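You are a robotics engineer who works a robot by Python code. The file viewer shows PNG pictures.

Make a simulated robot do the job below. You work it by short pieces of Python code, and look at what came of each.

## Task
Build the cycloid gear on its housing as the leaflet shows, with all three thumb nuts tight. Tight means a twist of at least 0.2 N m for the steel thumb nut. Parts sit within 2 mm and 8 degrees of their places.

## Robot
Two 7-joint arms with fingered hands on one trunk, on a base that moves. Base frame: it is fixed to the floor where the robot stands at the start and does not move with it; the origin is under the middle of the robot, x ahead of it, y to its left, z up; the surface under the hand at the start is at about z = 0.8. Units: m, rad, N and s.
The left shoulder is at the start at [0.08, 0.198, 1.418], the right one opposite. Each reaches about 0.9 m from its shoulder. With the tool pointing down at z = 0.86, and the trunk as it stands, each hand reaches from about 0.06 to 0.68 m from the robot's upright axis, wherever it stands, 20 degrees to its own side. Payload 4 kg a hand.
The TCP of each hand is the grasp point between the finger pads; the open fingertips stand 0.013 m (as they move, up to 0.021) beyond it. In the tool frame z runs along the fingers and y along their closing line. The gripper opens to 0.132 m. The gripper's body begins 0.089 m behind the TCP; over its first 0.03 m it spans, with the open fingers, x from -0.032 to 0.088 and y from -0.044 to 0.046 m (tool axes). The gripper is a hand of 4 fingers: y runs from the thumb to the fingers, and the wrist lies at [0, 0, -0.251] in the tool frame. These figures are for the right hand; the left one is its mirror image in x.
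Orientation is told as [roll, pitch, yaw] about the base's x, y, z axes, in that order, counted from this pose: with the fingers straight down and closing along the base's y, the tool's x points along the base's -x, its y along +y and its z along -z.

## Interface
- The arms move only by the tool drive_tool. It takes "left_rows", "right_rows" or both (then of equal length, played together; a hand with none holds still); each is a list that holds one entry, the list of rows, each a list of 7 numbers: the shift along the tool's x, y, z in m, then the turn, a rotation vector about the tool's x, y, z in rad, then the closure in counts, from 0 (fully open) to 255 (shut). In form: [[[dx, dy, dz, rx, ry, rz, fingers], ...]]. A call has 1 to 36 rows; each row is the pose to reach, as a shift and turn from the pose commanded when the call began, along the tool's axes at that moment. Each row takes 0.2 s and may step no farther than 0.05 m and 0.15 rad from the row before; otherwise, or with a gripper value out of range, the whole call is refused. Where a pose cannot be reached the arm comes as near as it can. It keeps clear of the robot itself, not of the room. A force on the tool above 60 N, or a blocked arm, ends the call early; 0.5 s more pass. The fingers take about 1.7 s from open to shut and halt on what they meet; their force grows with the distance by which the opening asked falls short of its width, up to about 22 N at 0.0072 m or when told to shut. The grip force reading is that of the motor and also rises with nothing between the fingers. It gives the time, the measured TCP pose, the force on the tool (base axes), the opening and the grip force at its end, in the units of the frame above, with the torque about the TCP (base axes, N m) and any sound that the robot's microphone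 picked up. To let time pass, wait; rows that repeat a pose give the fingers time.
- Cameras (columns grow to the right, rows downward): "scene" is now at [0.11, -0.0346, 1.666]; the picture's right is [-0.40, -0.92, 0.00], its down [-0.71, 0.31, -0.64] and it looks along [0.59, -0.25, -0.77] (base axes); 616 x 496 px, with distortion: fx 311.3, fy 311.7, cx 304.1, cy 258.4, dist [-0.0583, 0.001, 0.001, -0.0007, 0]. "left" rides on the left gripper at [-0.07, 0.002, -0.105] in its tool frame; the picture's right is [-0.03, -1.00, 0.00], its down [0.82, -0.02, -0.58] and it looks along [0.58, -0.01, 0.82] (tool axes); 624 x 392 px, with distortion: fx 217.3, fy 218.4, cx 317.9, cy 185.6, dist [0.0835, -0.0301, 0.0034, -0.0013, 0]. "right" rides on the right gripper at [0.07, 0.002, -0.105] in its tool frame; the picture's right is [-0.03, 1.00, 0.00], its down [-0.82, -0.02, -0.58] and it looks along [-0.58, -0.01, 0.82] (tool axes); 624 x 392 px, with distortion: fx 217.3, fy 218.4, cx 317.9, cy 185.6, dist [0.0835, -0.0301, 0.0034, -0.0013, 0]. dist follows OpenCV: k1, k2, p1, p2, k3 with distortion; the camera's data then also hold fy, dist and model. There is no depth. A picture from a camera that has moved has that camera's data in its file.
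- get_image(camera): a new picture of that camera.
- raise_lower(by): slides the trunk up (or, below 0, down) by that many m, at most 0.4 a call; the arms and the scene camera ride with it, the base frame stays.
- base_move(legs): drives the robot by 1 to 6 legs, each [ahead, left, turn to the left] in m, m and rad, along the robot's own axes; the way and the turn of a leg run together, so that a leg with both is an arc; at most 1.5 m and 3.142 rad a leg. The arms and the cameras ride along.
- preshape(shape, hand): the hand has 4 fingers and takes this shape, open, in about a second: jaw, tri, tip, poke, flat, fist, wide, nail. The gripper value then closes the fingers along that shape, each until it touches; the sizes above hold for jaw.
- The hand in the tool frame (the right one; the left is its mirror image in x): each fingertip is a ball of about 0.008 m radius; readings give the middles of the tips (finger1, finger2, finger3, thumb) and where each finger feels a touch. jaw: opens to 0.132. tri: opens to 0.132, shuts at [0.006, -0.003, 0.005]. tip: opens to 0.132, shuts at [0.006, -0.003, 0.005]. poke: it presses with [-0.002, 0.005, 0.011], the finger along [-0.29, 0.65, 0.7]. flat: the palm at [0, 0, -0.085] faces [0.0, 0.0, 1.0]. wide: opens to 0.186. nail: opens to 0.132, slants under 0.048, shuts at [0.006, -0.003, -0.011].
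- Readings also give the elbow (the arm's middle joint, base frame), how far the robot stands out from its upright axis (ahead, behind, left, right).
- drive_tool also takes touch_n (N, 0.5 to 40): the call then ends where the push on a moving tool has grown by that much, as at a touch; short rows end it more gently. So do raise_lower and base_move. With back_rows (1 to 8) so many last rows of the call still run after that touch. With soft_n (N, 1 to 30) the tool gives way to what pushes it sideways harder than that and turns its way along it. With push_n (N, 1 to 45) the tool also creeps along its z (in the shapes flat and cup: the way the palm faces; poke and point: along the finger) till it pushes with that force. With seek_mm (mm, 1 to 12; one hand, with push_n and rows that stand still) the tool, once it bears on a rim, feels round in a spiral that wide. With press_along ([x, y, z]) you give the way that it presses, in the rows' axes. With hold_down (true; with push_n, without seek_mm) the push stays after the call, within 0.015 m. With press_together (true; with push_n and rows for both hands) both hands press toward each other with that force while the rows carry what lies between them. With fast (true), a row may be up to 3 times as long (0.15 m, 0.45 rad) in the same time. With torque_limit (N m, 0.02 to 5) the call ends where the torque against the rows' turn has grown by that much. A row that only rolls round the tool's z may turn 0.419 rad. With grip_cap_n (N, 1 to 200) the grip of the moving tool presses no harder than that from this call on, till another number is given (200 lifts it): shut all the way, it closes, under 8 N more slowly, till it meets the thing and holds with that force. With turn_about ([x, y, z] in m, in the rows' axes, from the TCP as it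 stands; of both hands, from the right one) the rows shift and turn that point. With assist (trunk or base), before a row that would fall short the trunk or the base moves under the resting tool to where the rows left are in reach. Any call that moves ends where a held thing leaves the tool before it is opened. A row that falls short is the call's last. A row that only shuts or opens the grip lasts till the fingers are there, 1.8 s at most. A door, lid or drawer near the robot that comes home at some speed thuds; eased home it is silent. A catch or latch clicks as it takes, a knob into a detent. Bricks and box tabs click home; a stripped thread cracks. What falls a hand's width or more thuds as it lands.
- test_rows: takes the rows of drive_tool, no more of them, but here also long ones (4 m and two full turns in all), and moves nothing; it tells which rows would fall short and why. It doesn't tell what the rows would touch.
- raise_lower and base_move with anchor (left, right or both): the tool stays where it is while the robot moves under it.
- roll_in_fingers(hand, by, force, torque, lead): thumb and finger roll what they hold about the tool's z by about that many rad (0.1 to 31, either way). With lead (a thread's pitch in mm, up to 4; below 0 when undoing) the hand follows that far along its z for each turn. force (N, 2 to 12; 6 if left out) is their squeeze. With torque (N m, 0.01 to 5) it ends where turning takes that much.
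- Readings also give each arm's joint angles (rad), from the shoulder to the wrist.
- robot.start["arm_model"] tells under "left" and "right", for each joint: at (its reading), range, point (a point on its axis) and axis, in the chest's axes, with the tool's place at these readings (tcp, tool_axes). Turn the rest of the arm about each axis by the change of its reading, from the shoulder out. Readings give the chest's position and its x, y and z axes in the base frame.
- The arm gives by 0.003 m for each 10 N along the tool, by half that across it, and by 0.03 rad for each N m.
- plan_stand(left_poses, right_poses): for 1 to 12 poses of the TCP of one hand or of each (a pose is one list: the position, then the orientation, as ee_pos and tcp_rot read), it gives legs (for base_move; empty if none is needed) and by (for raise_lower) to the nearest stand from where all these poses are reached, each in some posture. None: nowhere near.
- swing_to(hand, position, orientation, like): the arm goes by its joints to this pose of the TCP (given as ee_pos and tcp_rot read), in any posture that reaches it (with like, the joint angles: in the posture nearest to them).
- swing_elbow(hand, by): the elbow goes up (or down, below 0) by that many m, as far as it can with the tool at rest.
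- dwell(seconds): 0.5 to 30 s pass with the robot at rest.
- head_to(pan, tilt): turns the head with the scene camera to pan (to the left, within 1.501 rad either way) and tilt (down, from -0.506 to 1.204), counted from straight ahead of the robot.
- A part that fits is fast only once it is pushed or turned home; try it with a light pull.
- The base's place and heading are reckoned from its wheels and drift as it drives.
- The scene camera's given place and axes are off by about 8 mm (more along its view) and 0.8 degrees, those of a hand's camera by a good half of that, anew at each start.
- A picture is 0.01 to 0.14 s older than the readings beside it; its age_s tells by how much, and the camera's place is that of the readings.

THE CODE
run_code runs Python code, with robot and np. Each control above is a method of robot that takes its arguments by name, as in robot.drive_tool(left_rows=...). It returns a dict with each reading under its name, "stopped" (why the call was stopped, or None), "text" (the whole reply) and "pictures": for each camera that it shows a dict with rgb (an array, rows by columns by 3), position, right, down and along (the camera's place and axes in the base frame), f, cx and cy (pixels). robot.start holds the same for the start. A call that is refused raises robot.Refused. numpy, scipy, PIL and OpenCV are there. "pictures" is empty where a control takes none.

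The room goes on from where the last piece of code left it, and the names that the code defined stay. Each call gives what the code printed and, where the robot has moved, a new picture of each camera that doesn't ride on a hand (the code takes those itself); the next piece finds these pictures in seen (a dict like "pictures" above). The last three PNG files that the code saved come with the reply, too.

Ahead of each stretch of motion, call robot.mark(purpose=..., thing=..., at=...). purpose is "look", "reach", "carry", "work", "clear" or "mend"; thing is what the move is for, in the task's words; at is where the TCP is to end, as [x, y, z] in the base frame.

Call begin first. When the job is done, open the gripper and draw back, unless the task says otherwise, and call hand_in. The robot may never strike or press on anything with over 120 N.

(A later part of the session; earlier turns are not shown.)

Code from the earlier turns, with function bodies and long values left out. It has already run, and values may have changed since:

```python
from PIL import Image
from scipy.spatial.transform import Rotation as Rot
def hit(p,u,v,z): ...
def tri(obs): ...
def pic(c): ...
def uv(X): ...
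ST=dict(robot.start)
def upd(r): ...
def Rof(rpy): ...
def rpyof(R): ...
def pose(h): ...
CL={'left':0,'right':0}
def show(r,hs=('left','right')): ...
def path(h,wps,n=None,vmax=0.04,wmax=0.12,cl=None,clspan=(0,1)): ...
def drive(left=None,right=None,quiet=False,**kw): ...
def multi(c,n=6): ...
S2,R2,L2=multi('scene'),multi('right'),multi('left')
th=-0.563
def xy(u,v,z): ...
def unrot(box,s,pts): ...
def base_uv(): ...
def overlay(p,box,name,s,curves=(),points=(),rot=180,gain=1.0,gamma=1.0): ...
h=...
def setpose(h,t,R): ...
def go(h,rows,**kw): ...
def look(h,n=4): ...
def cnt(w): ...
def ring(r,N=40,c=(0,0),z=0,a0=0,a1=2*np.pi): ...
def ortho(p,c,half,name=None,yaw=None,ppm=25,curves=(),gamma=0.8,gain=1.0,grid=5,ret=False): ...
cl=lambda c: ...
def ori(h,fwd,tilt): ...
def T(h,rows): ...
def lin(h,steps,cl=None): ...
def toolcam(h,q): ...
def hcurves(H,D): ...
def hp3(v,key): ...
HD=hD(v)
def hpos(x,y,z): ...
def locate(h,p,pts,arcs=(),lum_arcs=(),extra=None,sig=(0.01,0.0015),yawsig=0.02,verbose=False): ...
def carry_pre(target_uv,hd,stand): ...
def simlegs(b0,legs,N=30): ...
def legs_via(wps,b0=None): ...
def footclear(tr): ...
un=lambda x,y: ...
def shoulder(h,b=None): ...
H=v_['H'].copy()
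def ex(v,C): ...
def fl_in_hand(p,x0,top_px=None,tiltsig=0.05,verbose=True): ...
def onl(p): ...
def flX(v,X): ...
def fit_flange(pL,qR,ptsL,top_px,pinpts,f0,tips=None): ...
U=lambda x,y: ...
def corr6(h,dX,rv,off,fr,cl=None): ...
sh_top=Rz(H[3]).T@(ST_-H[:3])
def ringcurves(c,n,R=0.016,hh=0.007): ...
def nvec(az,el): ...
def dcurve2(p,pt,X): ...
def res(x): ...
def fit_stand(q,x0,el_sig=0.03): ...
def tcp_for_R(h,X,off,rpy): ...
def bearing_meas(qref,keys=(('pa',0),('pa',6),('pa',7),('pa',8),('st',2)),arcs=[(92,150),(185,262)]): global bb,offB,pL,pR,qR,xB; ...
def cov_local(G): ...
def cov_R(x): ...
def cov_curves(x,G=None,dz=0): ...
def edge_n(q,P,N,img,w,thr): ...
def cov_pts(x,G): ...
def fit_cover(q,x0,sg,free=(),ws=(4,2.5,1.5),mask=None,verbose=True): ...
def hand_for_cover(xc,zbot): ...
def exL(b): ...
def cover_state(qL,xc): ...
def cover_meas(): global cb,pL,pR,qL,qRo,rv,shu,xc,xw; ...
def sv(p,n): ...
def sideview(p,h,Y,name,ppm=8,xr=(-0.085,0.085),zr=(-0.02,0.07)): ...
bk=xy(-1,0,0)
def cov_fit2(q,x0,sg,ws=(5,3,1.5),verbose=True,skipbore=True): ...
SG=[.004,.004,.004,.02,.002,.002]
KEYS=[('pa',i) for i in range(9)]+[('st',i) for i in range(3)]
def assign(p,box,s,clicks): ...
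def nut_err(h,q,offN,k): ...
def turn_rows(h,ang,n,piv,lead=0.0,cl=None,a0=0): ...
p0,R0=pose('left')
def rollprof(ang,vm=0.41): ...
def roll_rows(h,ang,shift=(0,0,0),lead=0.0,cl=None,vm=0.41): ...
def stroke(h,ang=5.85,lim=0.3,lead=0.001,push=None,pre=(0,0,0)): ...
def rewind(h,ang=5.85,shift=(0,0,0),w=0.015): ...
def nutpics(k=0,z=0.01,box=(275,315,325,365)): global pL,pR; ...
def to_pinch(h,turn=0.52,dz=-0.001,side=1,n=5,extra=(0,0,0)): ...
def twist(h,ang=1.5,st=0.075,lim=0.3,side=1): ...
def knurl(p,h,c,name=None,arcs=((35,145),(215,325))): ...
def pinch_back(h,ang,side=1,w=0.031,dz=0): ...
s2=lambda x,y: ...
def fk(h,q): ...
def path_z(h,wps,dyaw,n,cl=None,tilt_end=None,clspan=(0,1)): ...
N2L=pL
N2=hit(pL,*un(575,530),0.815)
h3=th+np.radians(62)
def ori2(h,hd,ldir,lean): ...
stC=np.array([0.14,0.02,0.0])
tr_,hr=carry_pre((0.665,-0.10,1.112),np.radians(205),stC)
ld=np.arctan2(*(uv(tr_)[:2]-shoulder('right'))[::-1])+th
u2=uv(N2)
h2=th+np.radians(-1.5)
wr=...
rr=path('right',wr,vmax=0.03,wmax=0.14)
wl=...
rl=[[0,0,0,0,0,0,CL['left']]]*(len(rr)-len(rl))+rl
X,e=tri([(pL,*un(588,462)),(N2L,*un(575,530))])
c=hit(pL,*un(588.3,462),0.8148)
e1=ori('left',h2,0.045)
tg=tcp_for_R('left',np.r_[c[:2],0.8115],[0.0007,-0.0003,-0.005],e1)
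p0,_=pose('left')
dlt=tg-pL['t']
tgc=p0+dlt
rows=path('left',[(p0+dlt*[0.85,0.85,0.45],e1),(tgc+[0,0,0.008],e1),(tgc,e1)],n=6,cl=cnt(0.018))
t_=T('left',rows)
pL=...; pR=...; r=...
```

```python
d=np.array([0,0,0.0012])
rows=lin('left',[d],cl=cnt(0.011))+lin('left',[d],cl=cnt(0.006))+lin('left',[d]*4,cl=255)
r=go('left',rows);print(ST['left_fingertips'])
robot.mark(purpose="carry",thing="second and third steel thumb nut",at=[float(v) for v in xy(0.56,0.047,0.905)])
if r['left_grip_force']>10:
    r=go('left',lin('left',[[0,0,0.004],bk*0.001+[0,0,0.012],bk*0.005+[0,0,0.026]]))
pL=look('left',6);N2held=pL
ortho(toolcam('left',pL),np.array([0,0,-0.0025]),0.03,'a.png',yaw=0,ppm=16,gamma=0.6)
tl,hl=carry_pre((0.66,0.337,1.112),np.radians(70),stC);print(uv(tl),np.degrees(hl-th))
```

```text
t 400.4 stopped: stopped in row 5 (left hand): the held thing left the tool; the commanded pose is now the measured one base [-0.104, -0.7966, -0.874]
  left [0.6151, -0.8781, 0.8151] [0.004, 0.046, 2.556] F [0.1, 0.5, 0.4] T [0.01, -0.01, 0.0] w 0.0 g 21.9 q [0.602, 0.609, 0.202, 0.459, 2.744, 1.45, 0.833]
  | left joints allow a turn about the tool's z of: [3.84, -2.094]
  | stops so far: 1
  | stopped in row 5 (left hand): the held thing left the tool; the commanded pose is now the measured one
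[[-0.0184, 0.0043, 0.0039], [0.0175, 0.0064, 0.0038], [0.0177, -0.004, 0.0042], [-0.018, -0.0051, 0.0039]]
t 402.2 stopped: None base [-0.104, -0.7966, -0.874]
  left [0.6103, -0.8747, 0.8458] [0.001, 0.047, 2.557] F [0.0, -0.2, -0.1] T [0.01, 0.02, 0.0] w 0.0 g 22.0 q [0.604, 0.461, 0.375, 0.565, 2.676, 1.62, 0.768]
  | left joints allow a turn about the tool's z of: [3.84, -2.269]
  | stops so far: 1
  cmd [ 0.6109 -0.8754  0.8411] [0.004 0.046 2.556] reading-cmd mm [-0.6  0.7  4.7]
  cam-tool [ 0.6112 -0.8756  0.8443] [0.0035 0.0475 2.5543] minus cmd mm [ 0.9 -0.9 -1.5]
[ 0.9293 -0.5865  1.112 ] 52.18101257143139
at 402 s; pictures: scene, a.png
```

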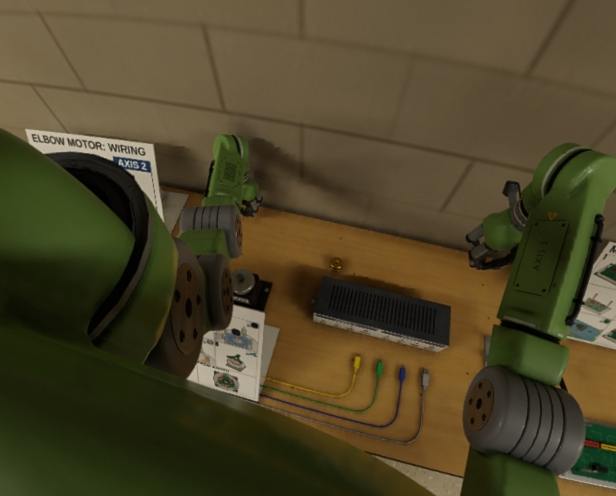

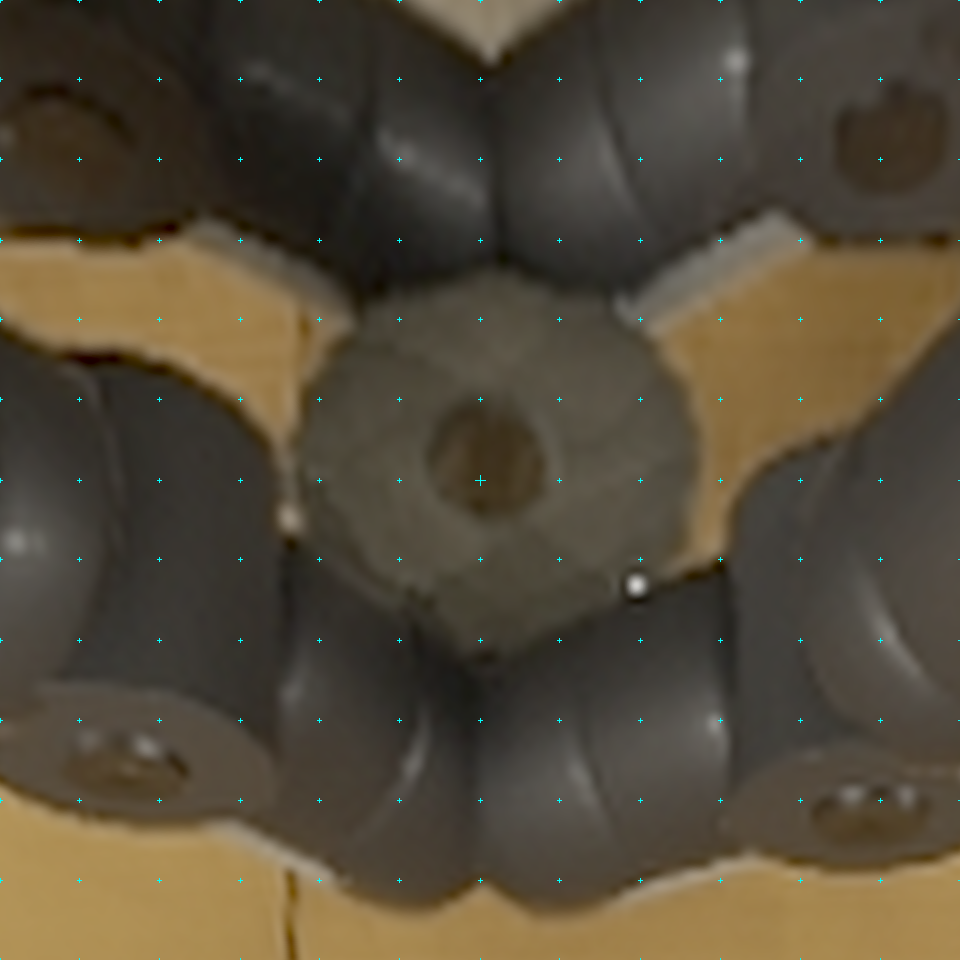

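```python
wl=[(xy(0.975,-0.42,0.95),ori('left',h2,0.05)),(xy(0.96,-0.45,1.04),ori('left',h2+0.1,0.04)),(xy(0.935,-0.53,1.10),ori('left',h2+0.55,0.01)),(tl,ori('left',hl,0))]
rl=path('left',wl,vmax=0.035);t_=T('left',rl);print(len(rl),t_)
for via in ([0.09,-0.66,-0.2],[0.10,-0.64,-0.1],[0.11,-0.62,0.0]):
    legs=legs_via([via,stC]);tr=simlegs(base_uv(),legs);print(via,np.round(legs,3).tolist(),footclear(tr),footclear(tr+[0,0.03,0])[0])
if t_.startswith('every'):
    r=go('left',rl);print(uv(ST['left_elbow']))
    pL=look('left',4);ortho(toolcam('left',pL),np.array([0,0,-0.0025]),0.03,'a.png',yaw=0,ppm=16,gamma=0.6)
```

```text
15 every row is in reach
[0.09, -0.66, -0.2] [[-0.257, 0.004, 0.111], [-0.018, 0.683, 0.2]] (np.float64(0.046541167663894906), array([ 0.1241, -0.412 , -0.1267])) 0.04478389438308232
[0.1, -0.64, -0.1] [[-0.251, 0.039, 0.211], [0.007, 0.661, 0.1]] (np.float64(0.04150599667965002), array([ 0.1731, -0.6615, -0.1633])) 0.014847137703531618
[0.11, -0.62, 0.0] [[-0.242, 0.073, 0.311], [0.03, 0.64, 0.0]] (np.float64(0.01325107471826277), array([ 0.1894, -0.6485, -0.1037])) -0.011691808401994776
t 405.8 stopped: None base [-0.104, -0.7966, -0.874]
  left [0.4734, -0.9925, 1.1106] [-0.002, -0.005, -2.801] F [-0.9, 0.1, 0.3] T [-0.03, 0.0, 0.01] w 0.0 g 22.5 q [0.26, -0.044, 1.398, 0.665, 1.974, 2.724, 1.356]
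  | left joints allow a turn about the tool's z of: [4.538, -1.745]
  | stops so far: 1
  cmd [ 0.4728 -0.9919  1.112 ] [ 0.      0.     -2.7939] reading-cmd mm [ 0.6 -0.6 -1.4]
[ 0.6372 -0.5739  1.2637]
  cam-tool [ 0.4747 -0.9917  1.1123] [-0.0016 -0.003  -2.8009] minus cmd mm [1.8 0.3 0.3]
at 406 s; pictures: scene, a.png
```

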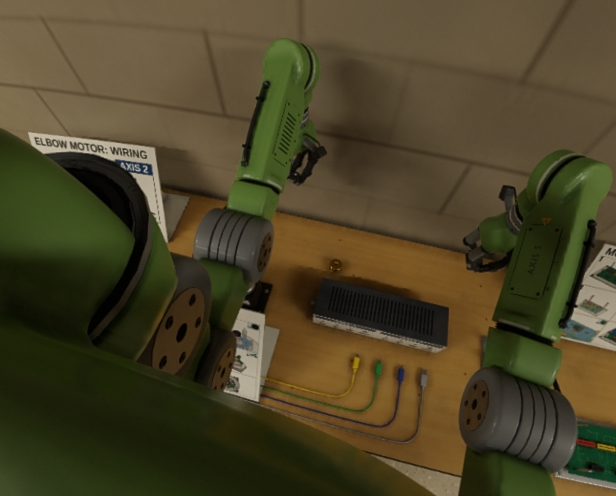

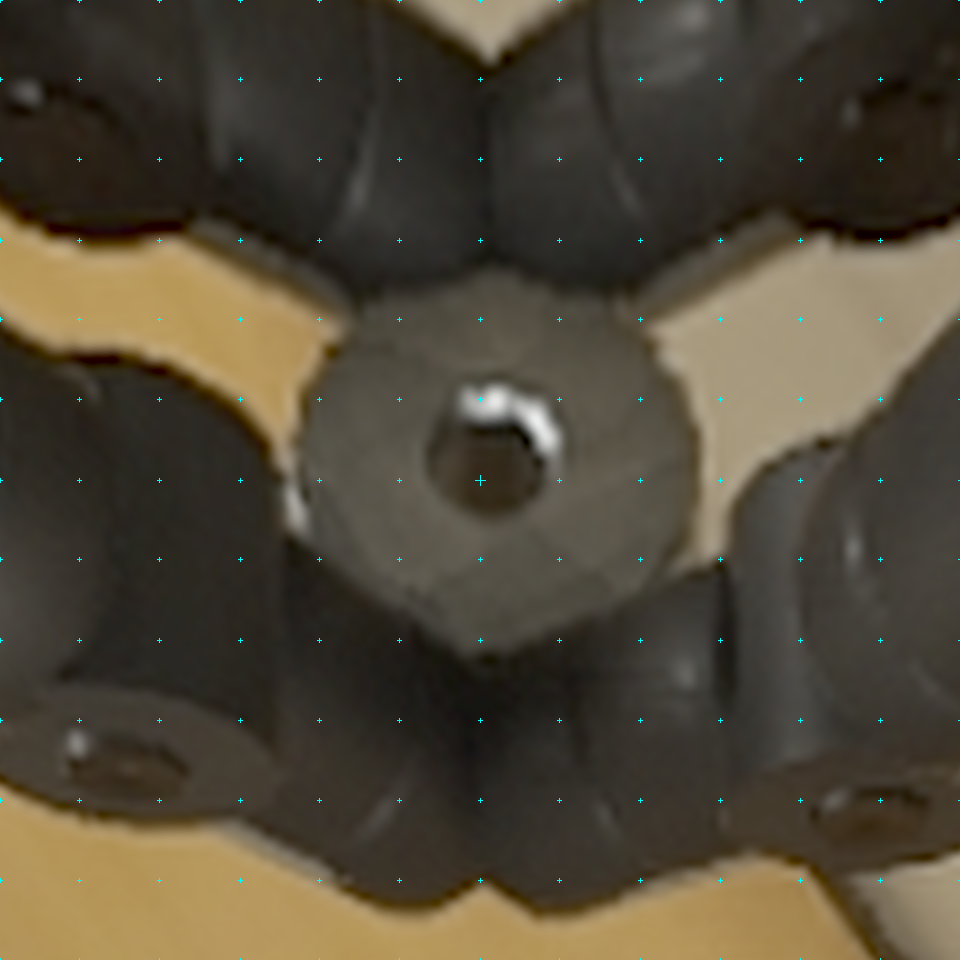

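```python
legs=legs_via([[0.085,-0.66,-0.2],stC])
r=upd(robot.base_move(legs=legs));show(r);print(base_uv())
r=upd(robot.head_to(pan=0.0,tilt=1.1))
pL=look('left',4);pR=look('right',4);sv(pL,'a.png');sv(pR,'b.png')
```

```text
t 412.0 stopped: None base [0.1336, -0.0538, -0.564]
  left [0.7421, -0.0683, 1.1129] [0.004, -0.002, -2.485] F [0.0, -0.1, -0.6] T [-0.04, -0.01, 0.01] w 0.0 g 21.9 q [0.26, -0.049, 1.405, 0.672, 1.97, 2.728, 1.36]
  right [0.5104, -0.4387, 1.1118] [0.02, 0.076, 3.006] F [0.5, -0.4, 0.9] T [-0.01, -0.02, -0.01] w 0.0 g 14.9 q [-0.164, -0.215, 1.581, 0.632, 2.18, 2.471, -2.8]
  | stops so far: 1
[ 0.1417  0.0258 -0.001 ]
  cam-tool [ 0.7414 -0.0674  1.1143] [ 0.0042  0.0012 -2.4852] minus cmd mm [ 0.3  0.1 -0.6]
  cam-tool [ 0.5077 -0.4379  1.1114] [0.0208 0.08   3.0045] minus cmd mm [-0.9  3.8 -0.7]
at 413 s; pictures: scene, a.png, b.png
```

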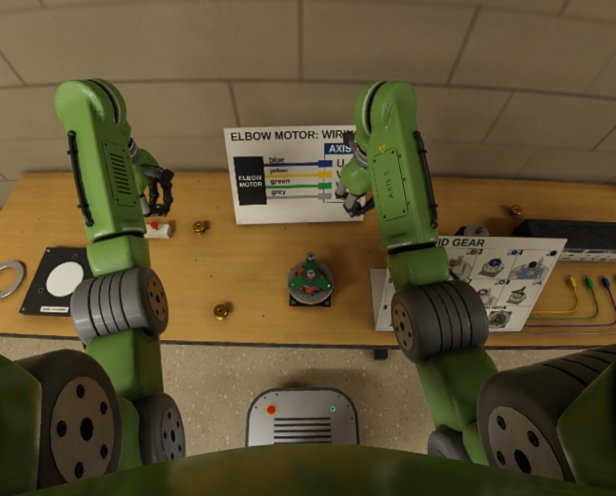

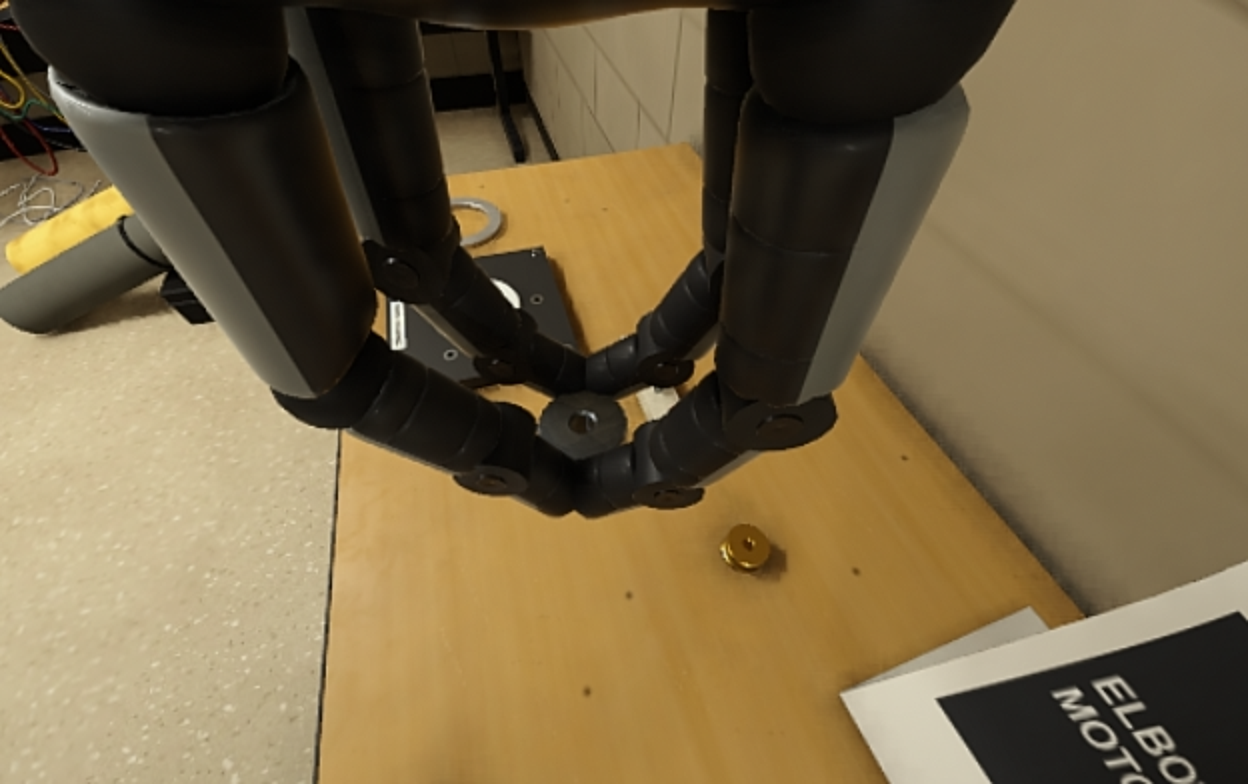

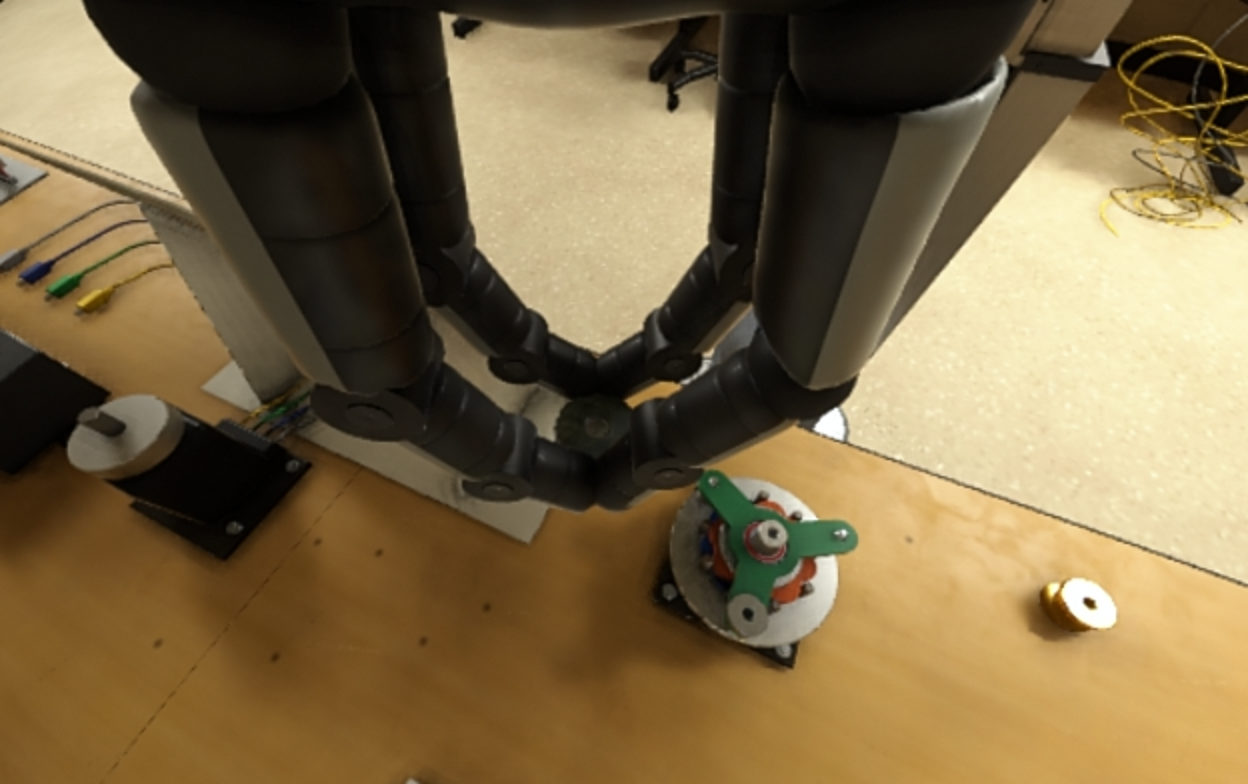

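```python
Hold=H.copy()
P={'st2':hit(pR,*un(714,479),0.8915),'st1':hit(pR,*un(843,533),0.8915),'st0':hit(pR,*un(748,613),0.898),'sh':hit(pR,*un(772,533),0.906)}
for k,v in P.items(): print(k,uv(v))
c=(P['st0']+P['st1']+P['st2'])/3
ys=[np.arctan2(*(P['st%d'%i]-c)[1::-1])-np.radians(90+120*i) for i in range(3)];ys=[(y-H[3]+np.pi)%(2*np.pi)-np.pi for y in ys];print(np.degrees(ys),[np.linalg.norm((P['st%d'%i]-c)[:2]) for i in range(3)])
H=np.r_[c[:2],H[2],H[3]+np.mean(ys)];HY=H[3];print(H,uv(H[:3]),uv(Hold[:3]))
ST_=hpos(*sh_top);fwP=H[3]+np.radians(330);xs0=np.r_[H[:2],H[2]+0.035,fwP,0,0]
overlay(pR,(180,45,310,165),'a.png',8,hcurves(H,HD)[18:]+[(c_,(255,255,0)) for c_ in cov_curves(xs0)],gamma=0.7)
S=multi('scene',3);print('leaflet top-left corner',uv(hit(S,372,236,1.065)),uv(hit(S,376,331,0.8015)), 'housing in scene',uv(hit(S,311,273,0.906)))
ortho(toolcam('right',pR),np.array([0,0,-0.0025]),0.03,'b.png',yaw=0,ppm=16,gamma=0.5,gain=1.5)
```

```text
st2 [ 0.5656 -0.0504  0.8915]
st1 [0.5703 0.0461 0.8915]
st0 [ 0.651  -0.0055  0.898 ]
sh [ 0.596  -0.0033  0.906 ]
[-1.1623 -1.7612 -1.3629] [np.float64(0.05538307039756717), np.float64(0.05549482113288468), np.float64(0.05594013457792441)]
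[ 0.502  -0.3207  0.8501 -2.1782] [ 0.5956 -0.0032  0.8501] [0.5883 0.0044 0.8501]
leaflet top-left corner [ 0.6025 -0.1293  1.065 ] [ 0.4523 -0.1769  0.8015] housing in scene [0.5839 0.0052 0.906 ]
at 413 s; pictures: a.png, b.png
```

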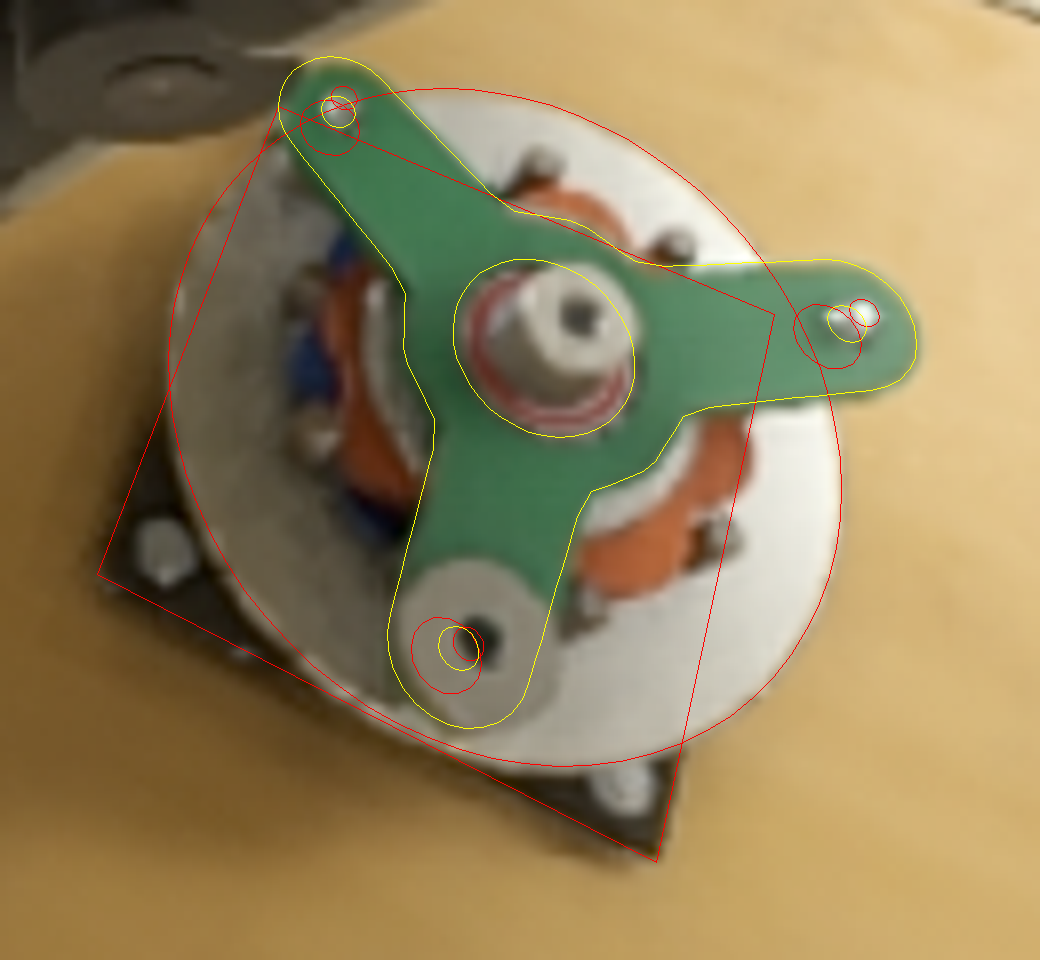

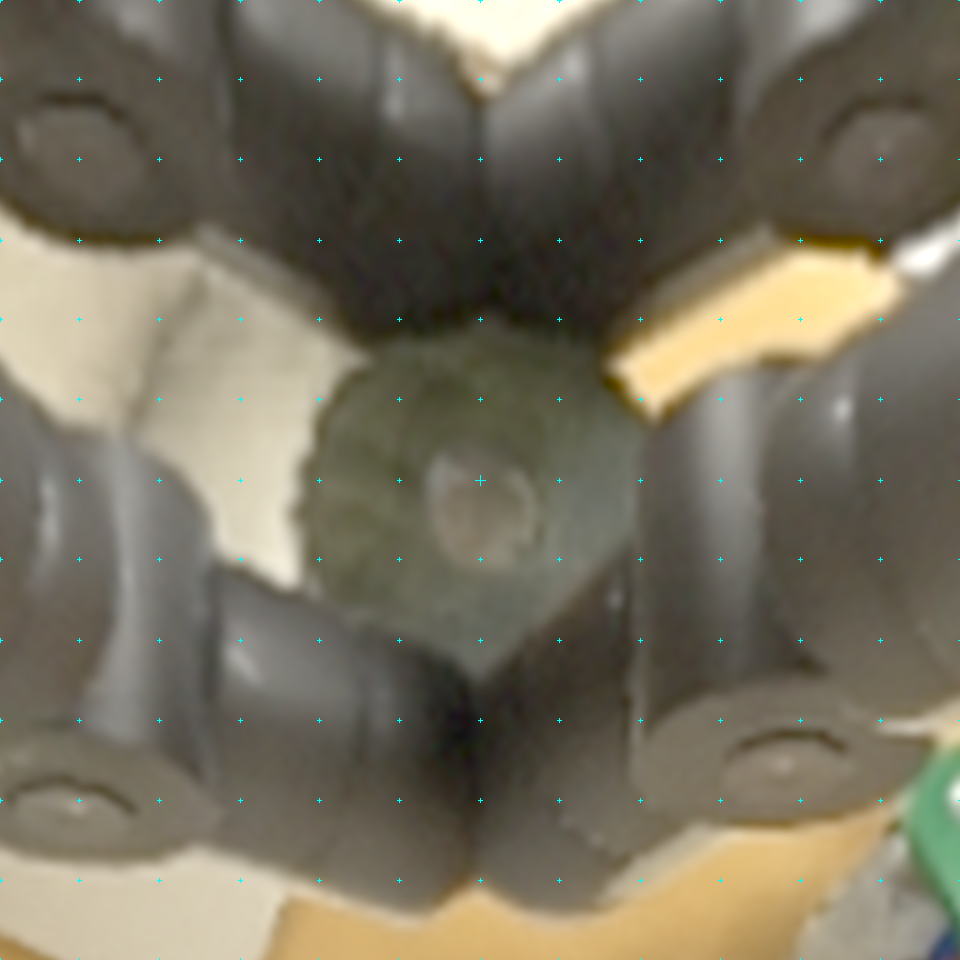

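```python
import inspect
pR=pic('right');sv(pR,'a.png')
ps=pic('scene');Image.fromarray(ps['rgb']).resize((1232,992),Image.BICUBIC).save('b.png')
for k in range(3): print(k,hp3({'H':H},('st',k)),uv(hp3({'H':H},('st',k))))
print(pose('right')[0],ST['right_tcp_rot'],ST['right_joint angles'],ST['right_elbow'] if 'right_elbow' in ST else None)
print([k for k in ST.keys()])
print(robot.start['arm_model']['right'])
```

```text
0 [ 0.5481 -0.3527  0.8921] [ 0.6517 -0.0057  0.8921]
1 [ 0.5067 -0.2647  0.8921] [0.5698 0.0466 0.8921]
2 [ 0.4512 -0.3445  0.8921] [ 0.5654 -0.0506  0.8921]
[ 0.5086 -0.4417  1.1121] [0.02, 0.076, 3.006] [-0.162, -0.216, 1.581, 0.632, 2.182, 2.471, -2.8] [0.2175, -0.3137, 1.2696]
['stopped', 'text', 'time', 'left_ee_pos', 'left_tcp_rot', 'left_force', 'left_ft_torque', 'left_width', 'left_grip_force', 'left_shape', 'left_fingertips', 'left_joint angles', 'left_elbow', 'right_ee_pos', 'right_tcp_rot', 'right_force', 'right_ft_torque', 'right_width', 'right_grip_force', 'right_shape', 'right_fingertips', 'right_joint angles', 'right_elbow', 'trunk travel left (down, up)', 'robot x, y, heading', 'stands out', 'chest position', 'chest axes', 'head pan, tilt', 'pictures', 'arm_model', "left joints allow a turn about the tool's z of", "right joints allow a turn about the tool's z of", 'left_touch', 'stopped in row 10 (left hand)', 'left_mean force', 'right_mean force', 'stopped in row 11 (left hand)', 'stopped in row 7 (left hand)', 'stops so far', 'stopped in row 15 (left hand)', 'cut short', 'right_touch', 'stopped in row 12 (left hand)', 'stopped in row 14 (right hand)', 'stopped in row 19 (left hand)', 'stopped in row 9 (right hand)', 'stopped in row 5 (right hand)', 'right hand out of reach, approached as far as the arm can', 'stopped in row 12 (right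 hand)', 'stopped in row 7 (right hand)', 'stopped in row 11 (right hand)', 'stopped in row 8 (right hand)', 'stopped in row 9 (left hand)', 'stopped in row 18 (left hand)', 'stopped in row 20 (left hand)', 'stopped in row 6 (left hand)', 'stopped in row 5 (left hand)']
{'at': [0.45117, -0.76952, 1.16117, 1.57202, 2.09946, 2.57349, 0.07732], 'range': [[-1.8675, 1.8675], [-1.15192, 2.16421], [-0.45379, 1.65806], [0.03491, 2.56563], [-2.86234, 2.86234], [-2.86234, 2.86234], [-3.00197, 3.00197]], 'point': [[0.077, -0.1962, 0.1005], [0.0772, -0.1963, 0.0005], [-0.0278, -0.1455, -0.1204], [0.0602, -0.1881, -0.2617], [0.1538, -0.2334, -0.2574], [0.3261, -0.3169, -0.1775], [0.3263, -0.317, -0.2475]], 'axis': [[0.002, -0.0008, -1.0], [-0.436, -0.8999, -0.0001], [-0.436, -0.8999, -0.0001], [-0.436, -0.8999, -0.0001], [0.8306, -0.4025, 0.3848], [0.8649, 0.0664, -0.4976], [0.003, -0.001, -1.0]], 'slides': [False, False, False, False, False, False, False], 'tcp': [0.3269, -0.3172, -0.4289], 'tool_axes': [[-1.0, -0.0001, -0.003], [0.0, 1.0, -0.001], [0.003, -0.001, -1.0]]}
at 413 s; pictures: a.png, b.png
```

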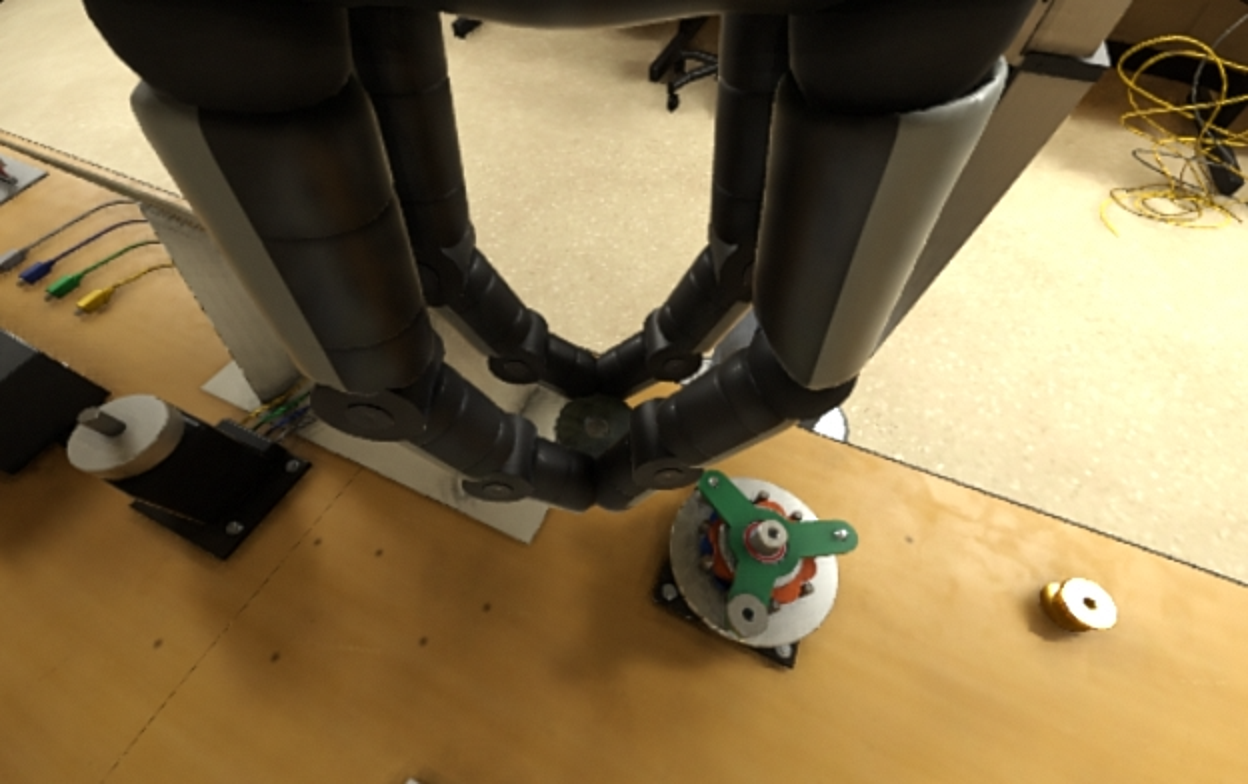

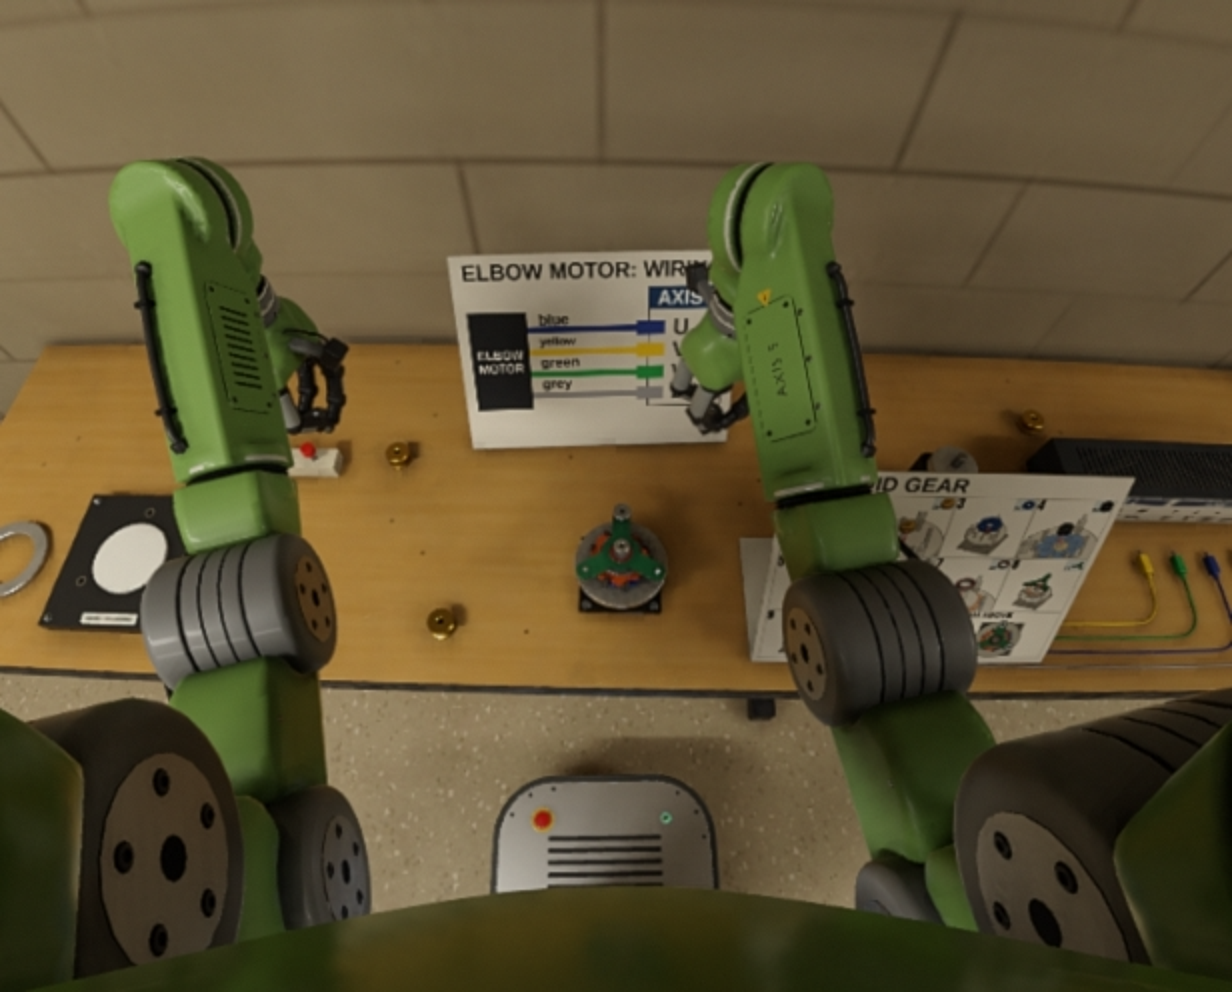

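```python
print(uv(hit(ps,(752/2,660/2),0.80)),uv(hit(ps,(740/2,538/2),0.80)))
h='right'
offR=np.array([0.0004,-0.0008,-0.0168])
hdR=np.radians(222)+th
S2=hp3({'H':H},('st',2))
e=ori(h,hdR,0)
tH=tcp_for_R(h,S2+[0,0,0.011],offR,e);print(tH,e)
rows=path(h,[(tH+[0.006,-0.010,0.06],e),(tH,e)],vmax=0.03)
print(len(rows));print(robot.test_rows(right_rows=[rows])['text'])
p0,R0=pose(h)
for r_ in rows: print(uv(p0+R0@np.array(r_[:3])).round(3))
```

```text
Traceback (most recent call last):
  File "code244", line 1, in <module>
    print(uv(hit(ps,(752/2,660/2),0.80)),uv(hit(ps,(740/2,538/2),0.80)))
             ~~~^^^^^^^^^^^^^^^^^^^^^^^
TypeError: hit() missing 1 required positional argument: 'z'
at 413 s; pictures: none, as the robot has not moved
```

```python
print(uv(hit(ps,752/2,660/2,0.80)),uv(hit(ps,740/2,538/2,0.80)))
h='right'
offR=np.array([0.0004,-0.0008,-0.0168])
hdR=np.radians(222)+th
S2=hp3({'H':H},('st',2))
e=ori(h,hdR,0)
tH=tcp_for_R(h,S2+[0,0,0.011],offR,e);print(tH,e)
rows=path(h,[(tH+[0.006,-0.010,0.06],e),(tH,e)],vmax=0.03)
print(len(rows));print(robot.test_rows(right_rows=[rows])['text'])
p0,R0=pose(h)
for r_ in rows: print(uv(p0+R0@np.array(r_[:3])).round(3))
```

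```text
[ 0.4555 -0.1775  0.8   ] [ 0.644  -0.1793  0.8   ]
[ 0.4505 -0.3451  0.9199] [0, 0, np.float64(3.3116309394274115)]
8
every row is in reach
right fingertips at the last pose, as now bent (base frame): [[0.47, -0.345, 0.918], [0.434, -0.35, 0.917], [0.433, -0.34, 0.917], [0.468, -0.335, 0.917]]
[ 0.649 -0.094  1.098]
[ 0.63  -0.084  1.078]
[ 0.611 -0.074  1.053]
[ 0.594 -0.066  1.026]
[ 0.581 -0.059  0.997]
[ 0.573 -0.055  0.968]
[ 0.567 -0.053  0.941]
[ 0.565 -0.051  0.92 ]
at 413 s; pictures: scene
```

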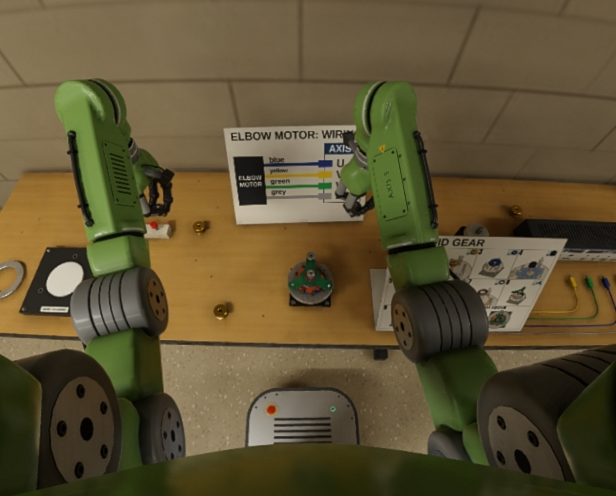

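```python
robot.mark(purpose='carry',thing='steel thumb nut',at=[float(x) for x in tH-[0,0,0.013]])
rows=path(h,[(tH+[0.006,-0.010,0.06],e),(tH,e)],n=10,vmax=0.03)
r=go(h,rows)
p=multi(h,4);sv(p,'a.png')
box=(200,20,460,230)
overlay(p,box,'b.png',4,curves=cov_curves(xs0),points=[hp3({'H':H},('st',k)) for k in range(3)],gamma=0.7)
```

```text
t 415.9 stopped: None base [0.1336, -0.0538, -0.564]
  right [0.4515, -0.3438, 0.9211] [-0.002, 0.002, -2.969] F [-0.6, -0.3, -0.6] T [0.03, 0.01, -0.01] w 0.0 g 15.8 q [-0.344, -0.515, 1.255, 0.922, 2.463, 2.037, -2.649]
  | right joints allow a turn about the tool's z of: [5.934, -0.349]
  | stops so far: 1
  cmd [ 0.4505 -0.3451  0.9199] [ 0.      0.     -2.9716] reading-cmd mm [1.  1.3 1.2]
at 416 s; pictures: scene, a.png, b.png
```

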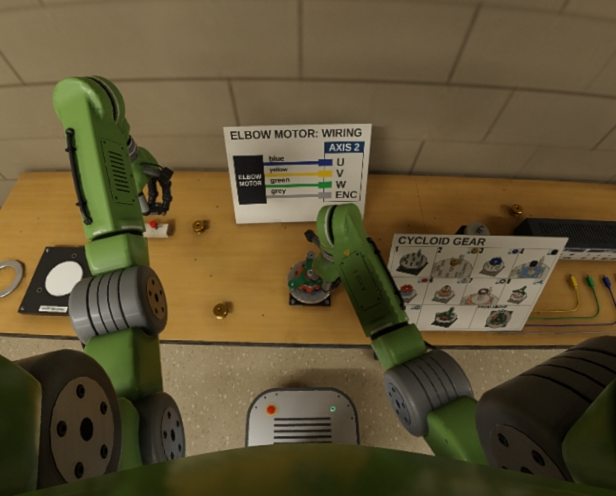

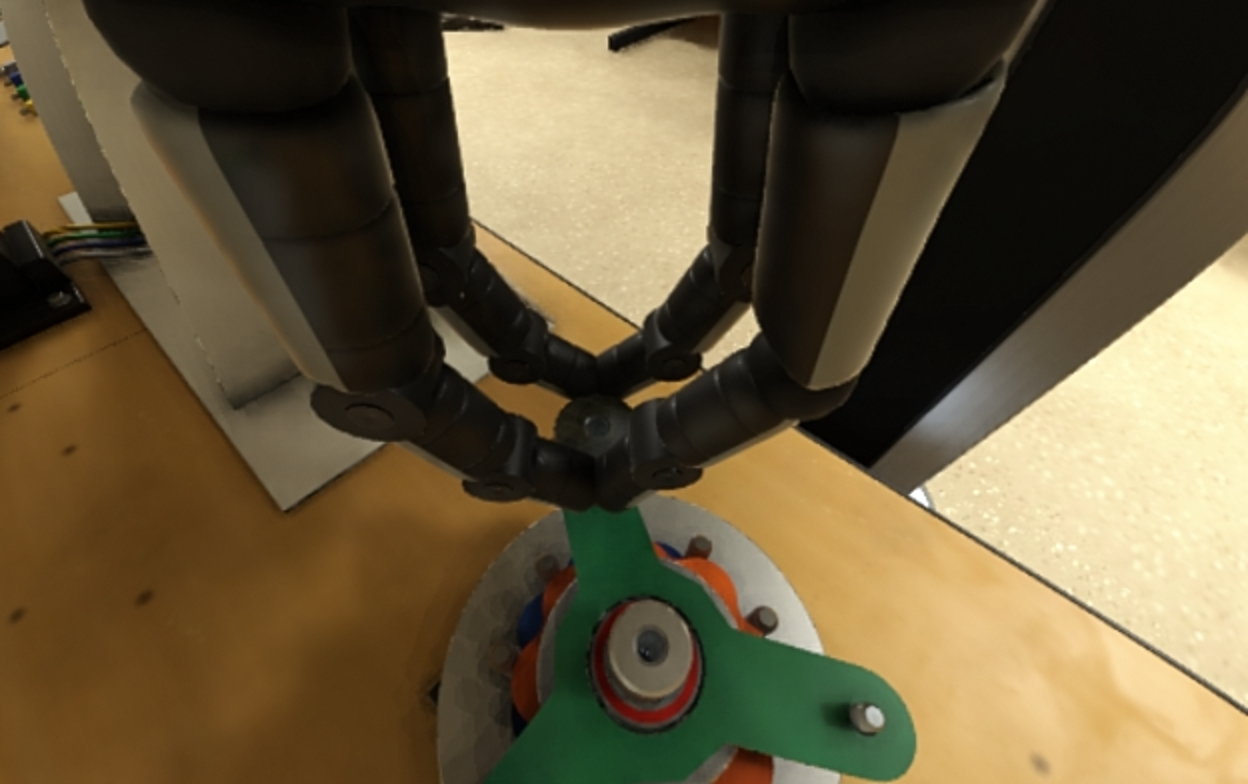

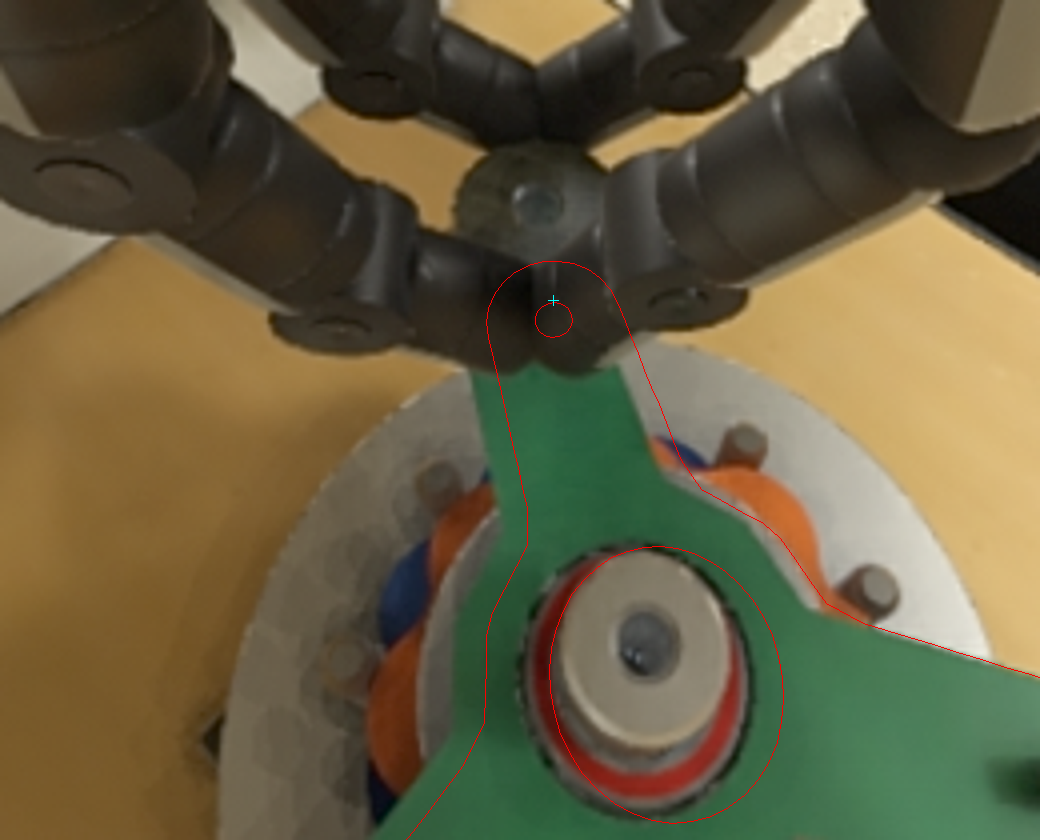

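```python
box=(150,0,410,200)
overlay(p,box,'a.png',5,gamma=0.7)
print(KEYS)
```

```text
[('pa', 0), ('pa', 1), ('pa', 2), ('pa', 3), ('pa', 4), ('pa', 5), ('pa', 6), ('pa', 7), ('pa', 8), ('st', 0), ('st', 1), ('st', 2)]
at 416 s; pictures: a.png
```

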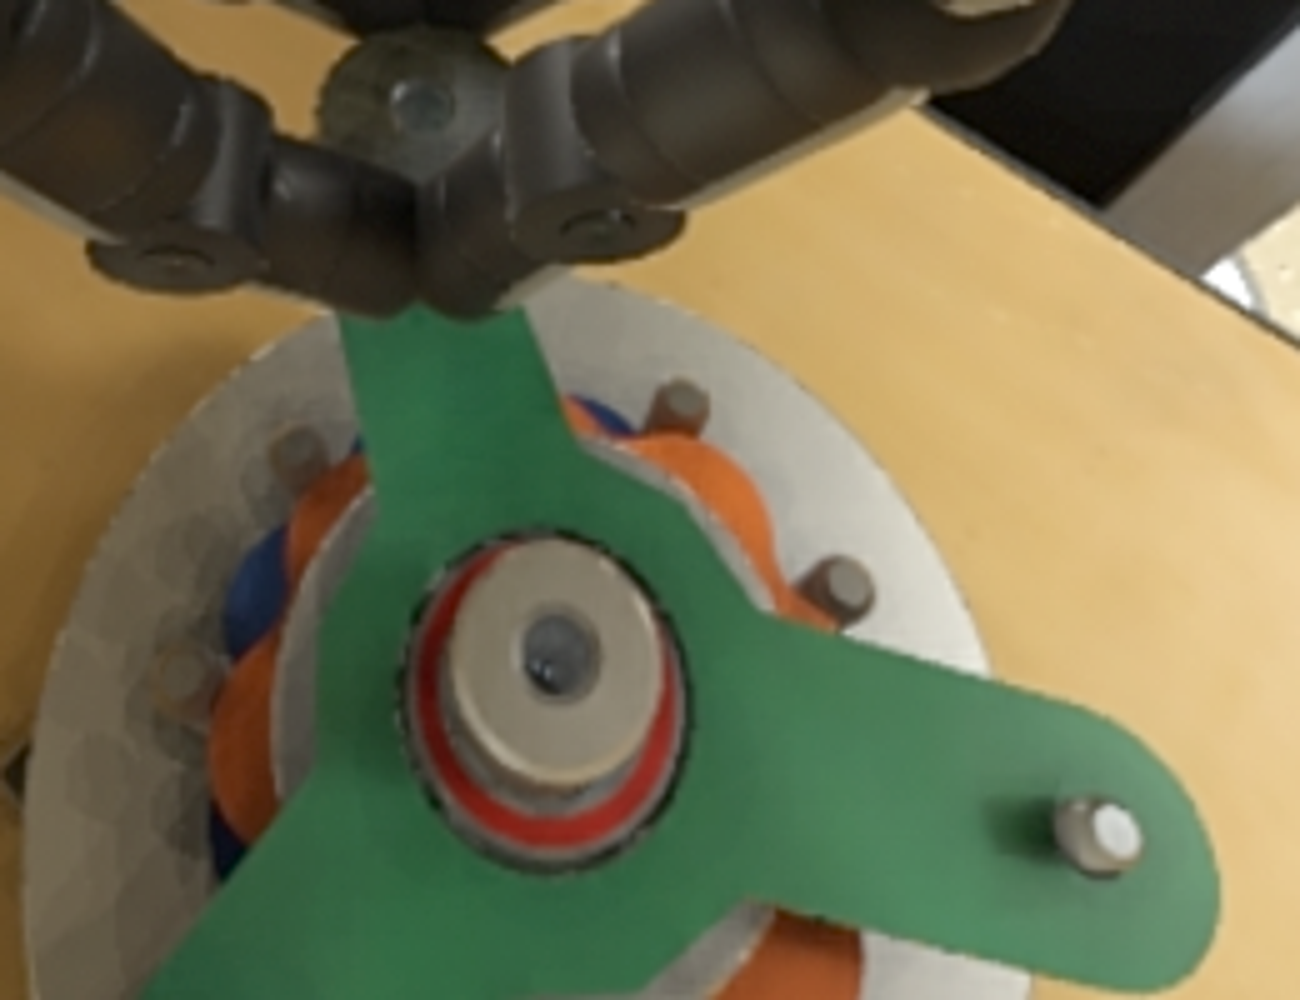

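```python
pts=assign(p,box,5,[(684,404),(845,586),(297,452),(181,678),(1116,832)])
shu=unrot(box,5,{0:(560,652)})[0]
q=locate(h,p,pts,arcs=[],extra=exL,yawsig=0.02)
nut_err(h,q,offR,2)
x=cov_fit2(q,xs0,SG)
overlay(q,box,'a.png',5,curves=cov_curves(x)+[(cl(ring(HD['Rp'],72))+H[:3],(0,255,0))],points=[hp3({'H':H},k) for k in KEYS],gamma=0.7)
ortho(toolcam(h,p),[0,0,-0.0025],0.02,'b.png',yaw=0,gamma=0.55,curves=[cl(ring(0.0127,48))+[0.0004,-0.0013,-0.0025],cl(ring(0.003,48))+[0.0004,-0.0013,-0.0025]])
print(ST['right_fingertips'])
```

```text
('pa', 7) 7.6; ('pa', 6) 8.7; ('pa', 0) 7.7; ('pa', 1) 9.1; ('st', 1) 9.3; 
  located: d mm [-0.   0.7  2.8  0.5  0.6 -7.7] sd [0.15 0.16 0.41 1.49 1.48 2.64] pt res [-0.2  1.3 -1.2  0.1  0.3  0.8 -1.1 -0.8  1.3 -0.6  1.2 -0.6]
nut bottom - stud top: housing mm [-2.48 -2.54 15.21]  hand mm [ 3.6   0.05 15.2 ]
  cover [ 502.13 -320.18  886.66] yaw,tilts deg [205.11   0.    -0.  ] sd [0.07 0.09 0.24] [0.08 0.11 0.11] med 0.24 42 15
[[0.018, 0.005, 0.004], [-0.0181, 0.0036, 0.0048], [-0.018, -0.0057, 0.0049], [0.0186, -0.0054, 0.0052]]
at 416 s; pictures: a.png, b.png
```

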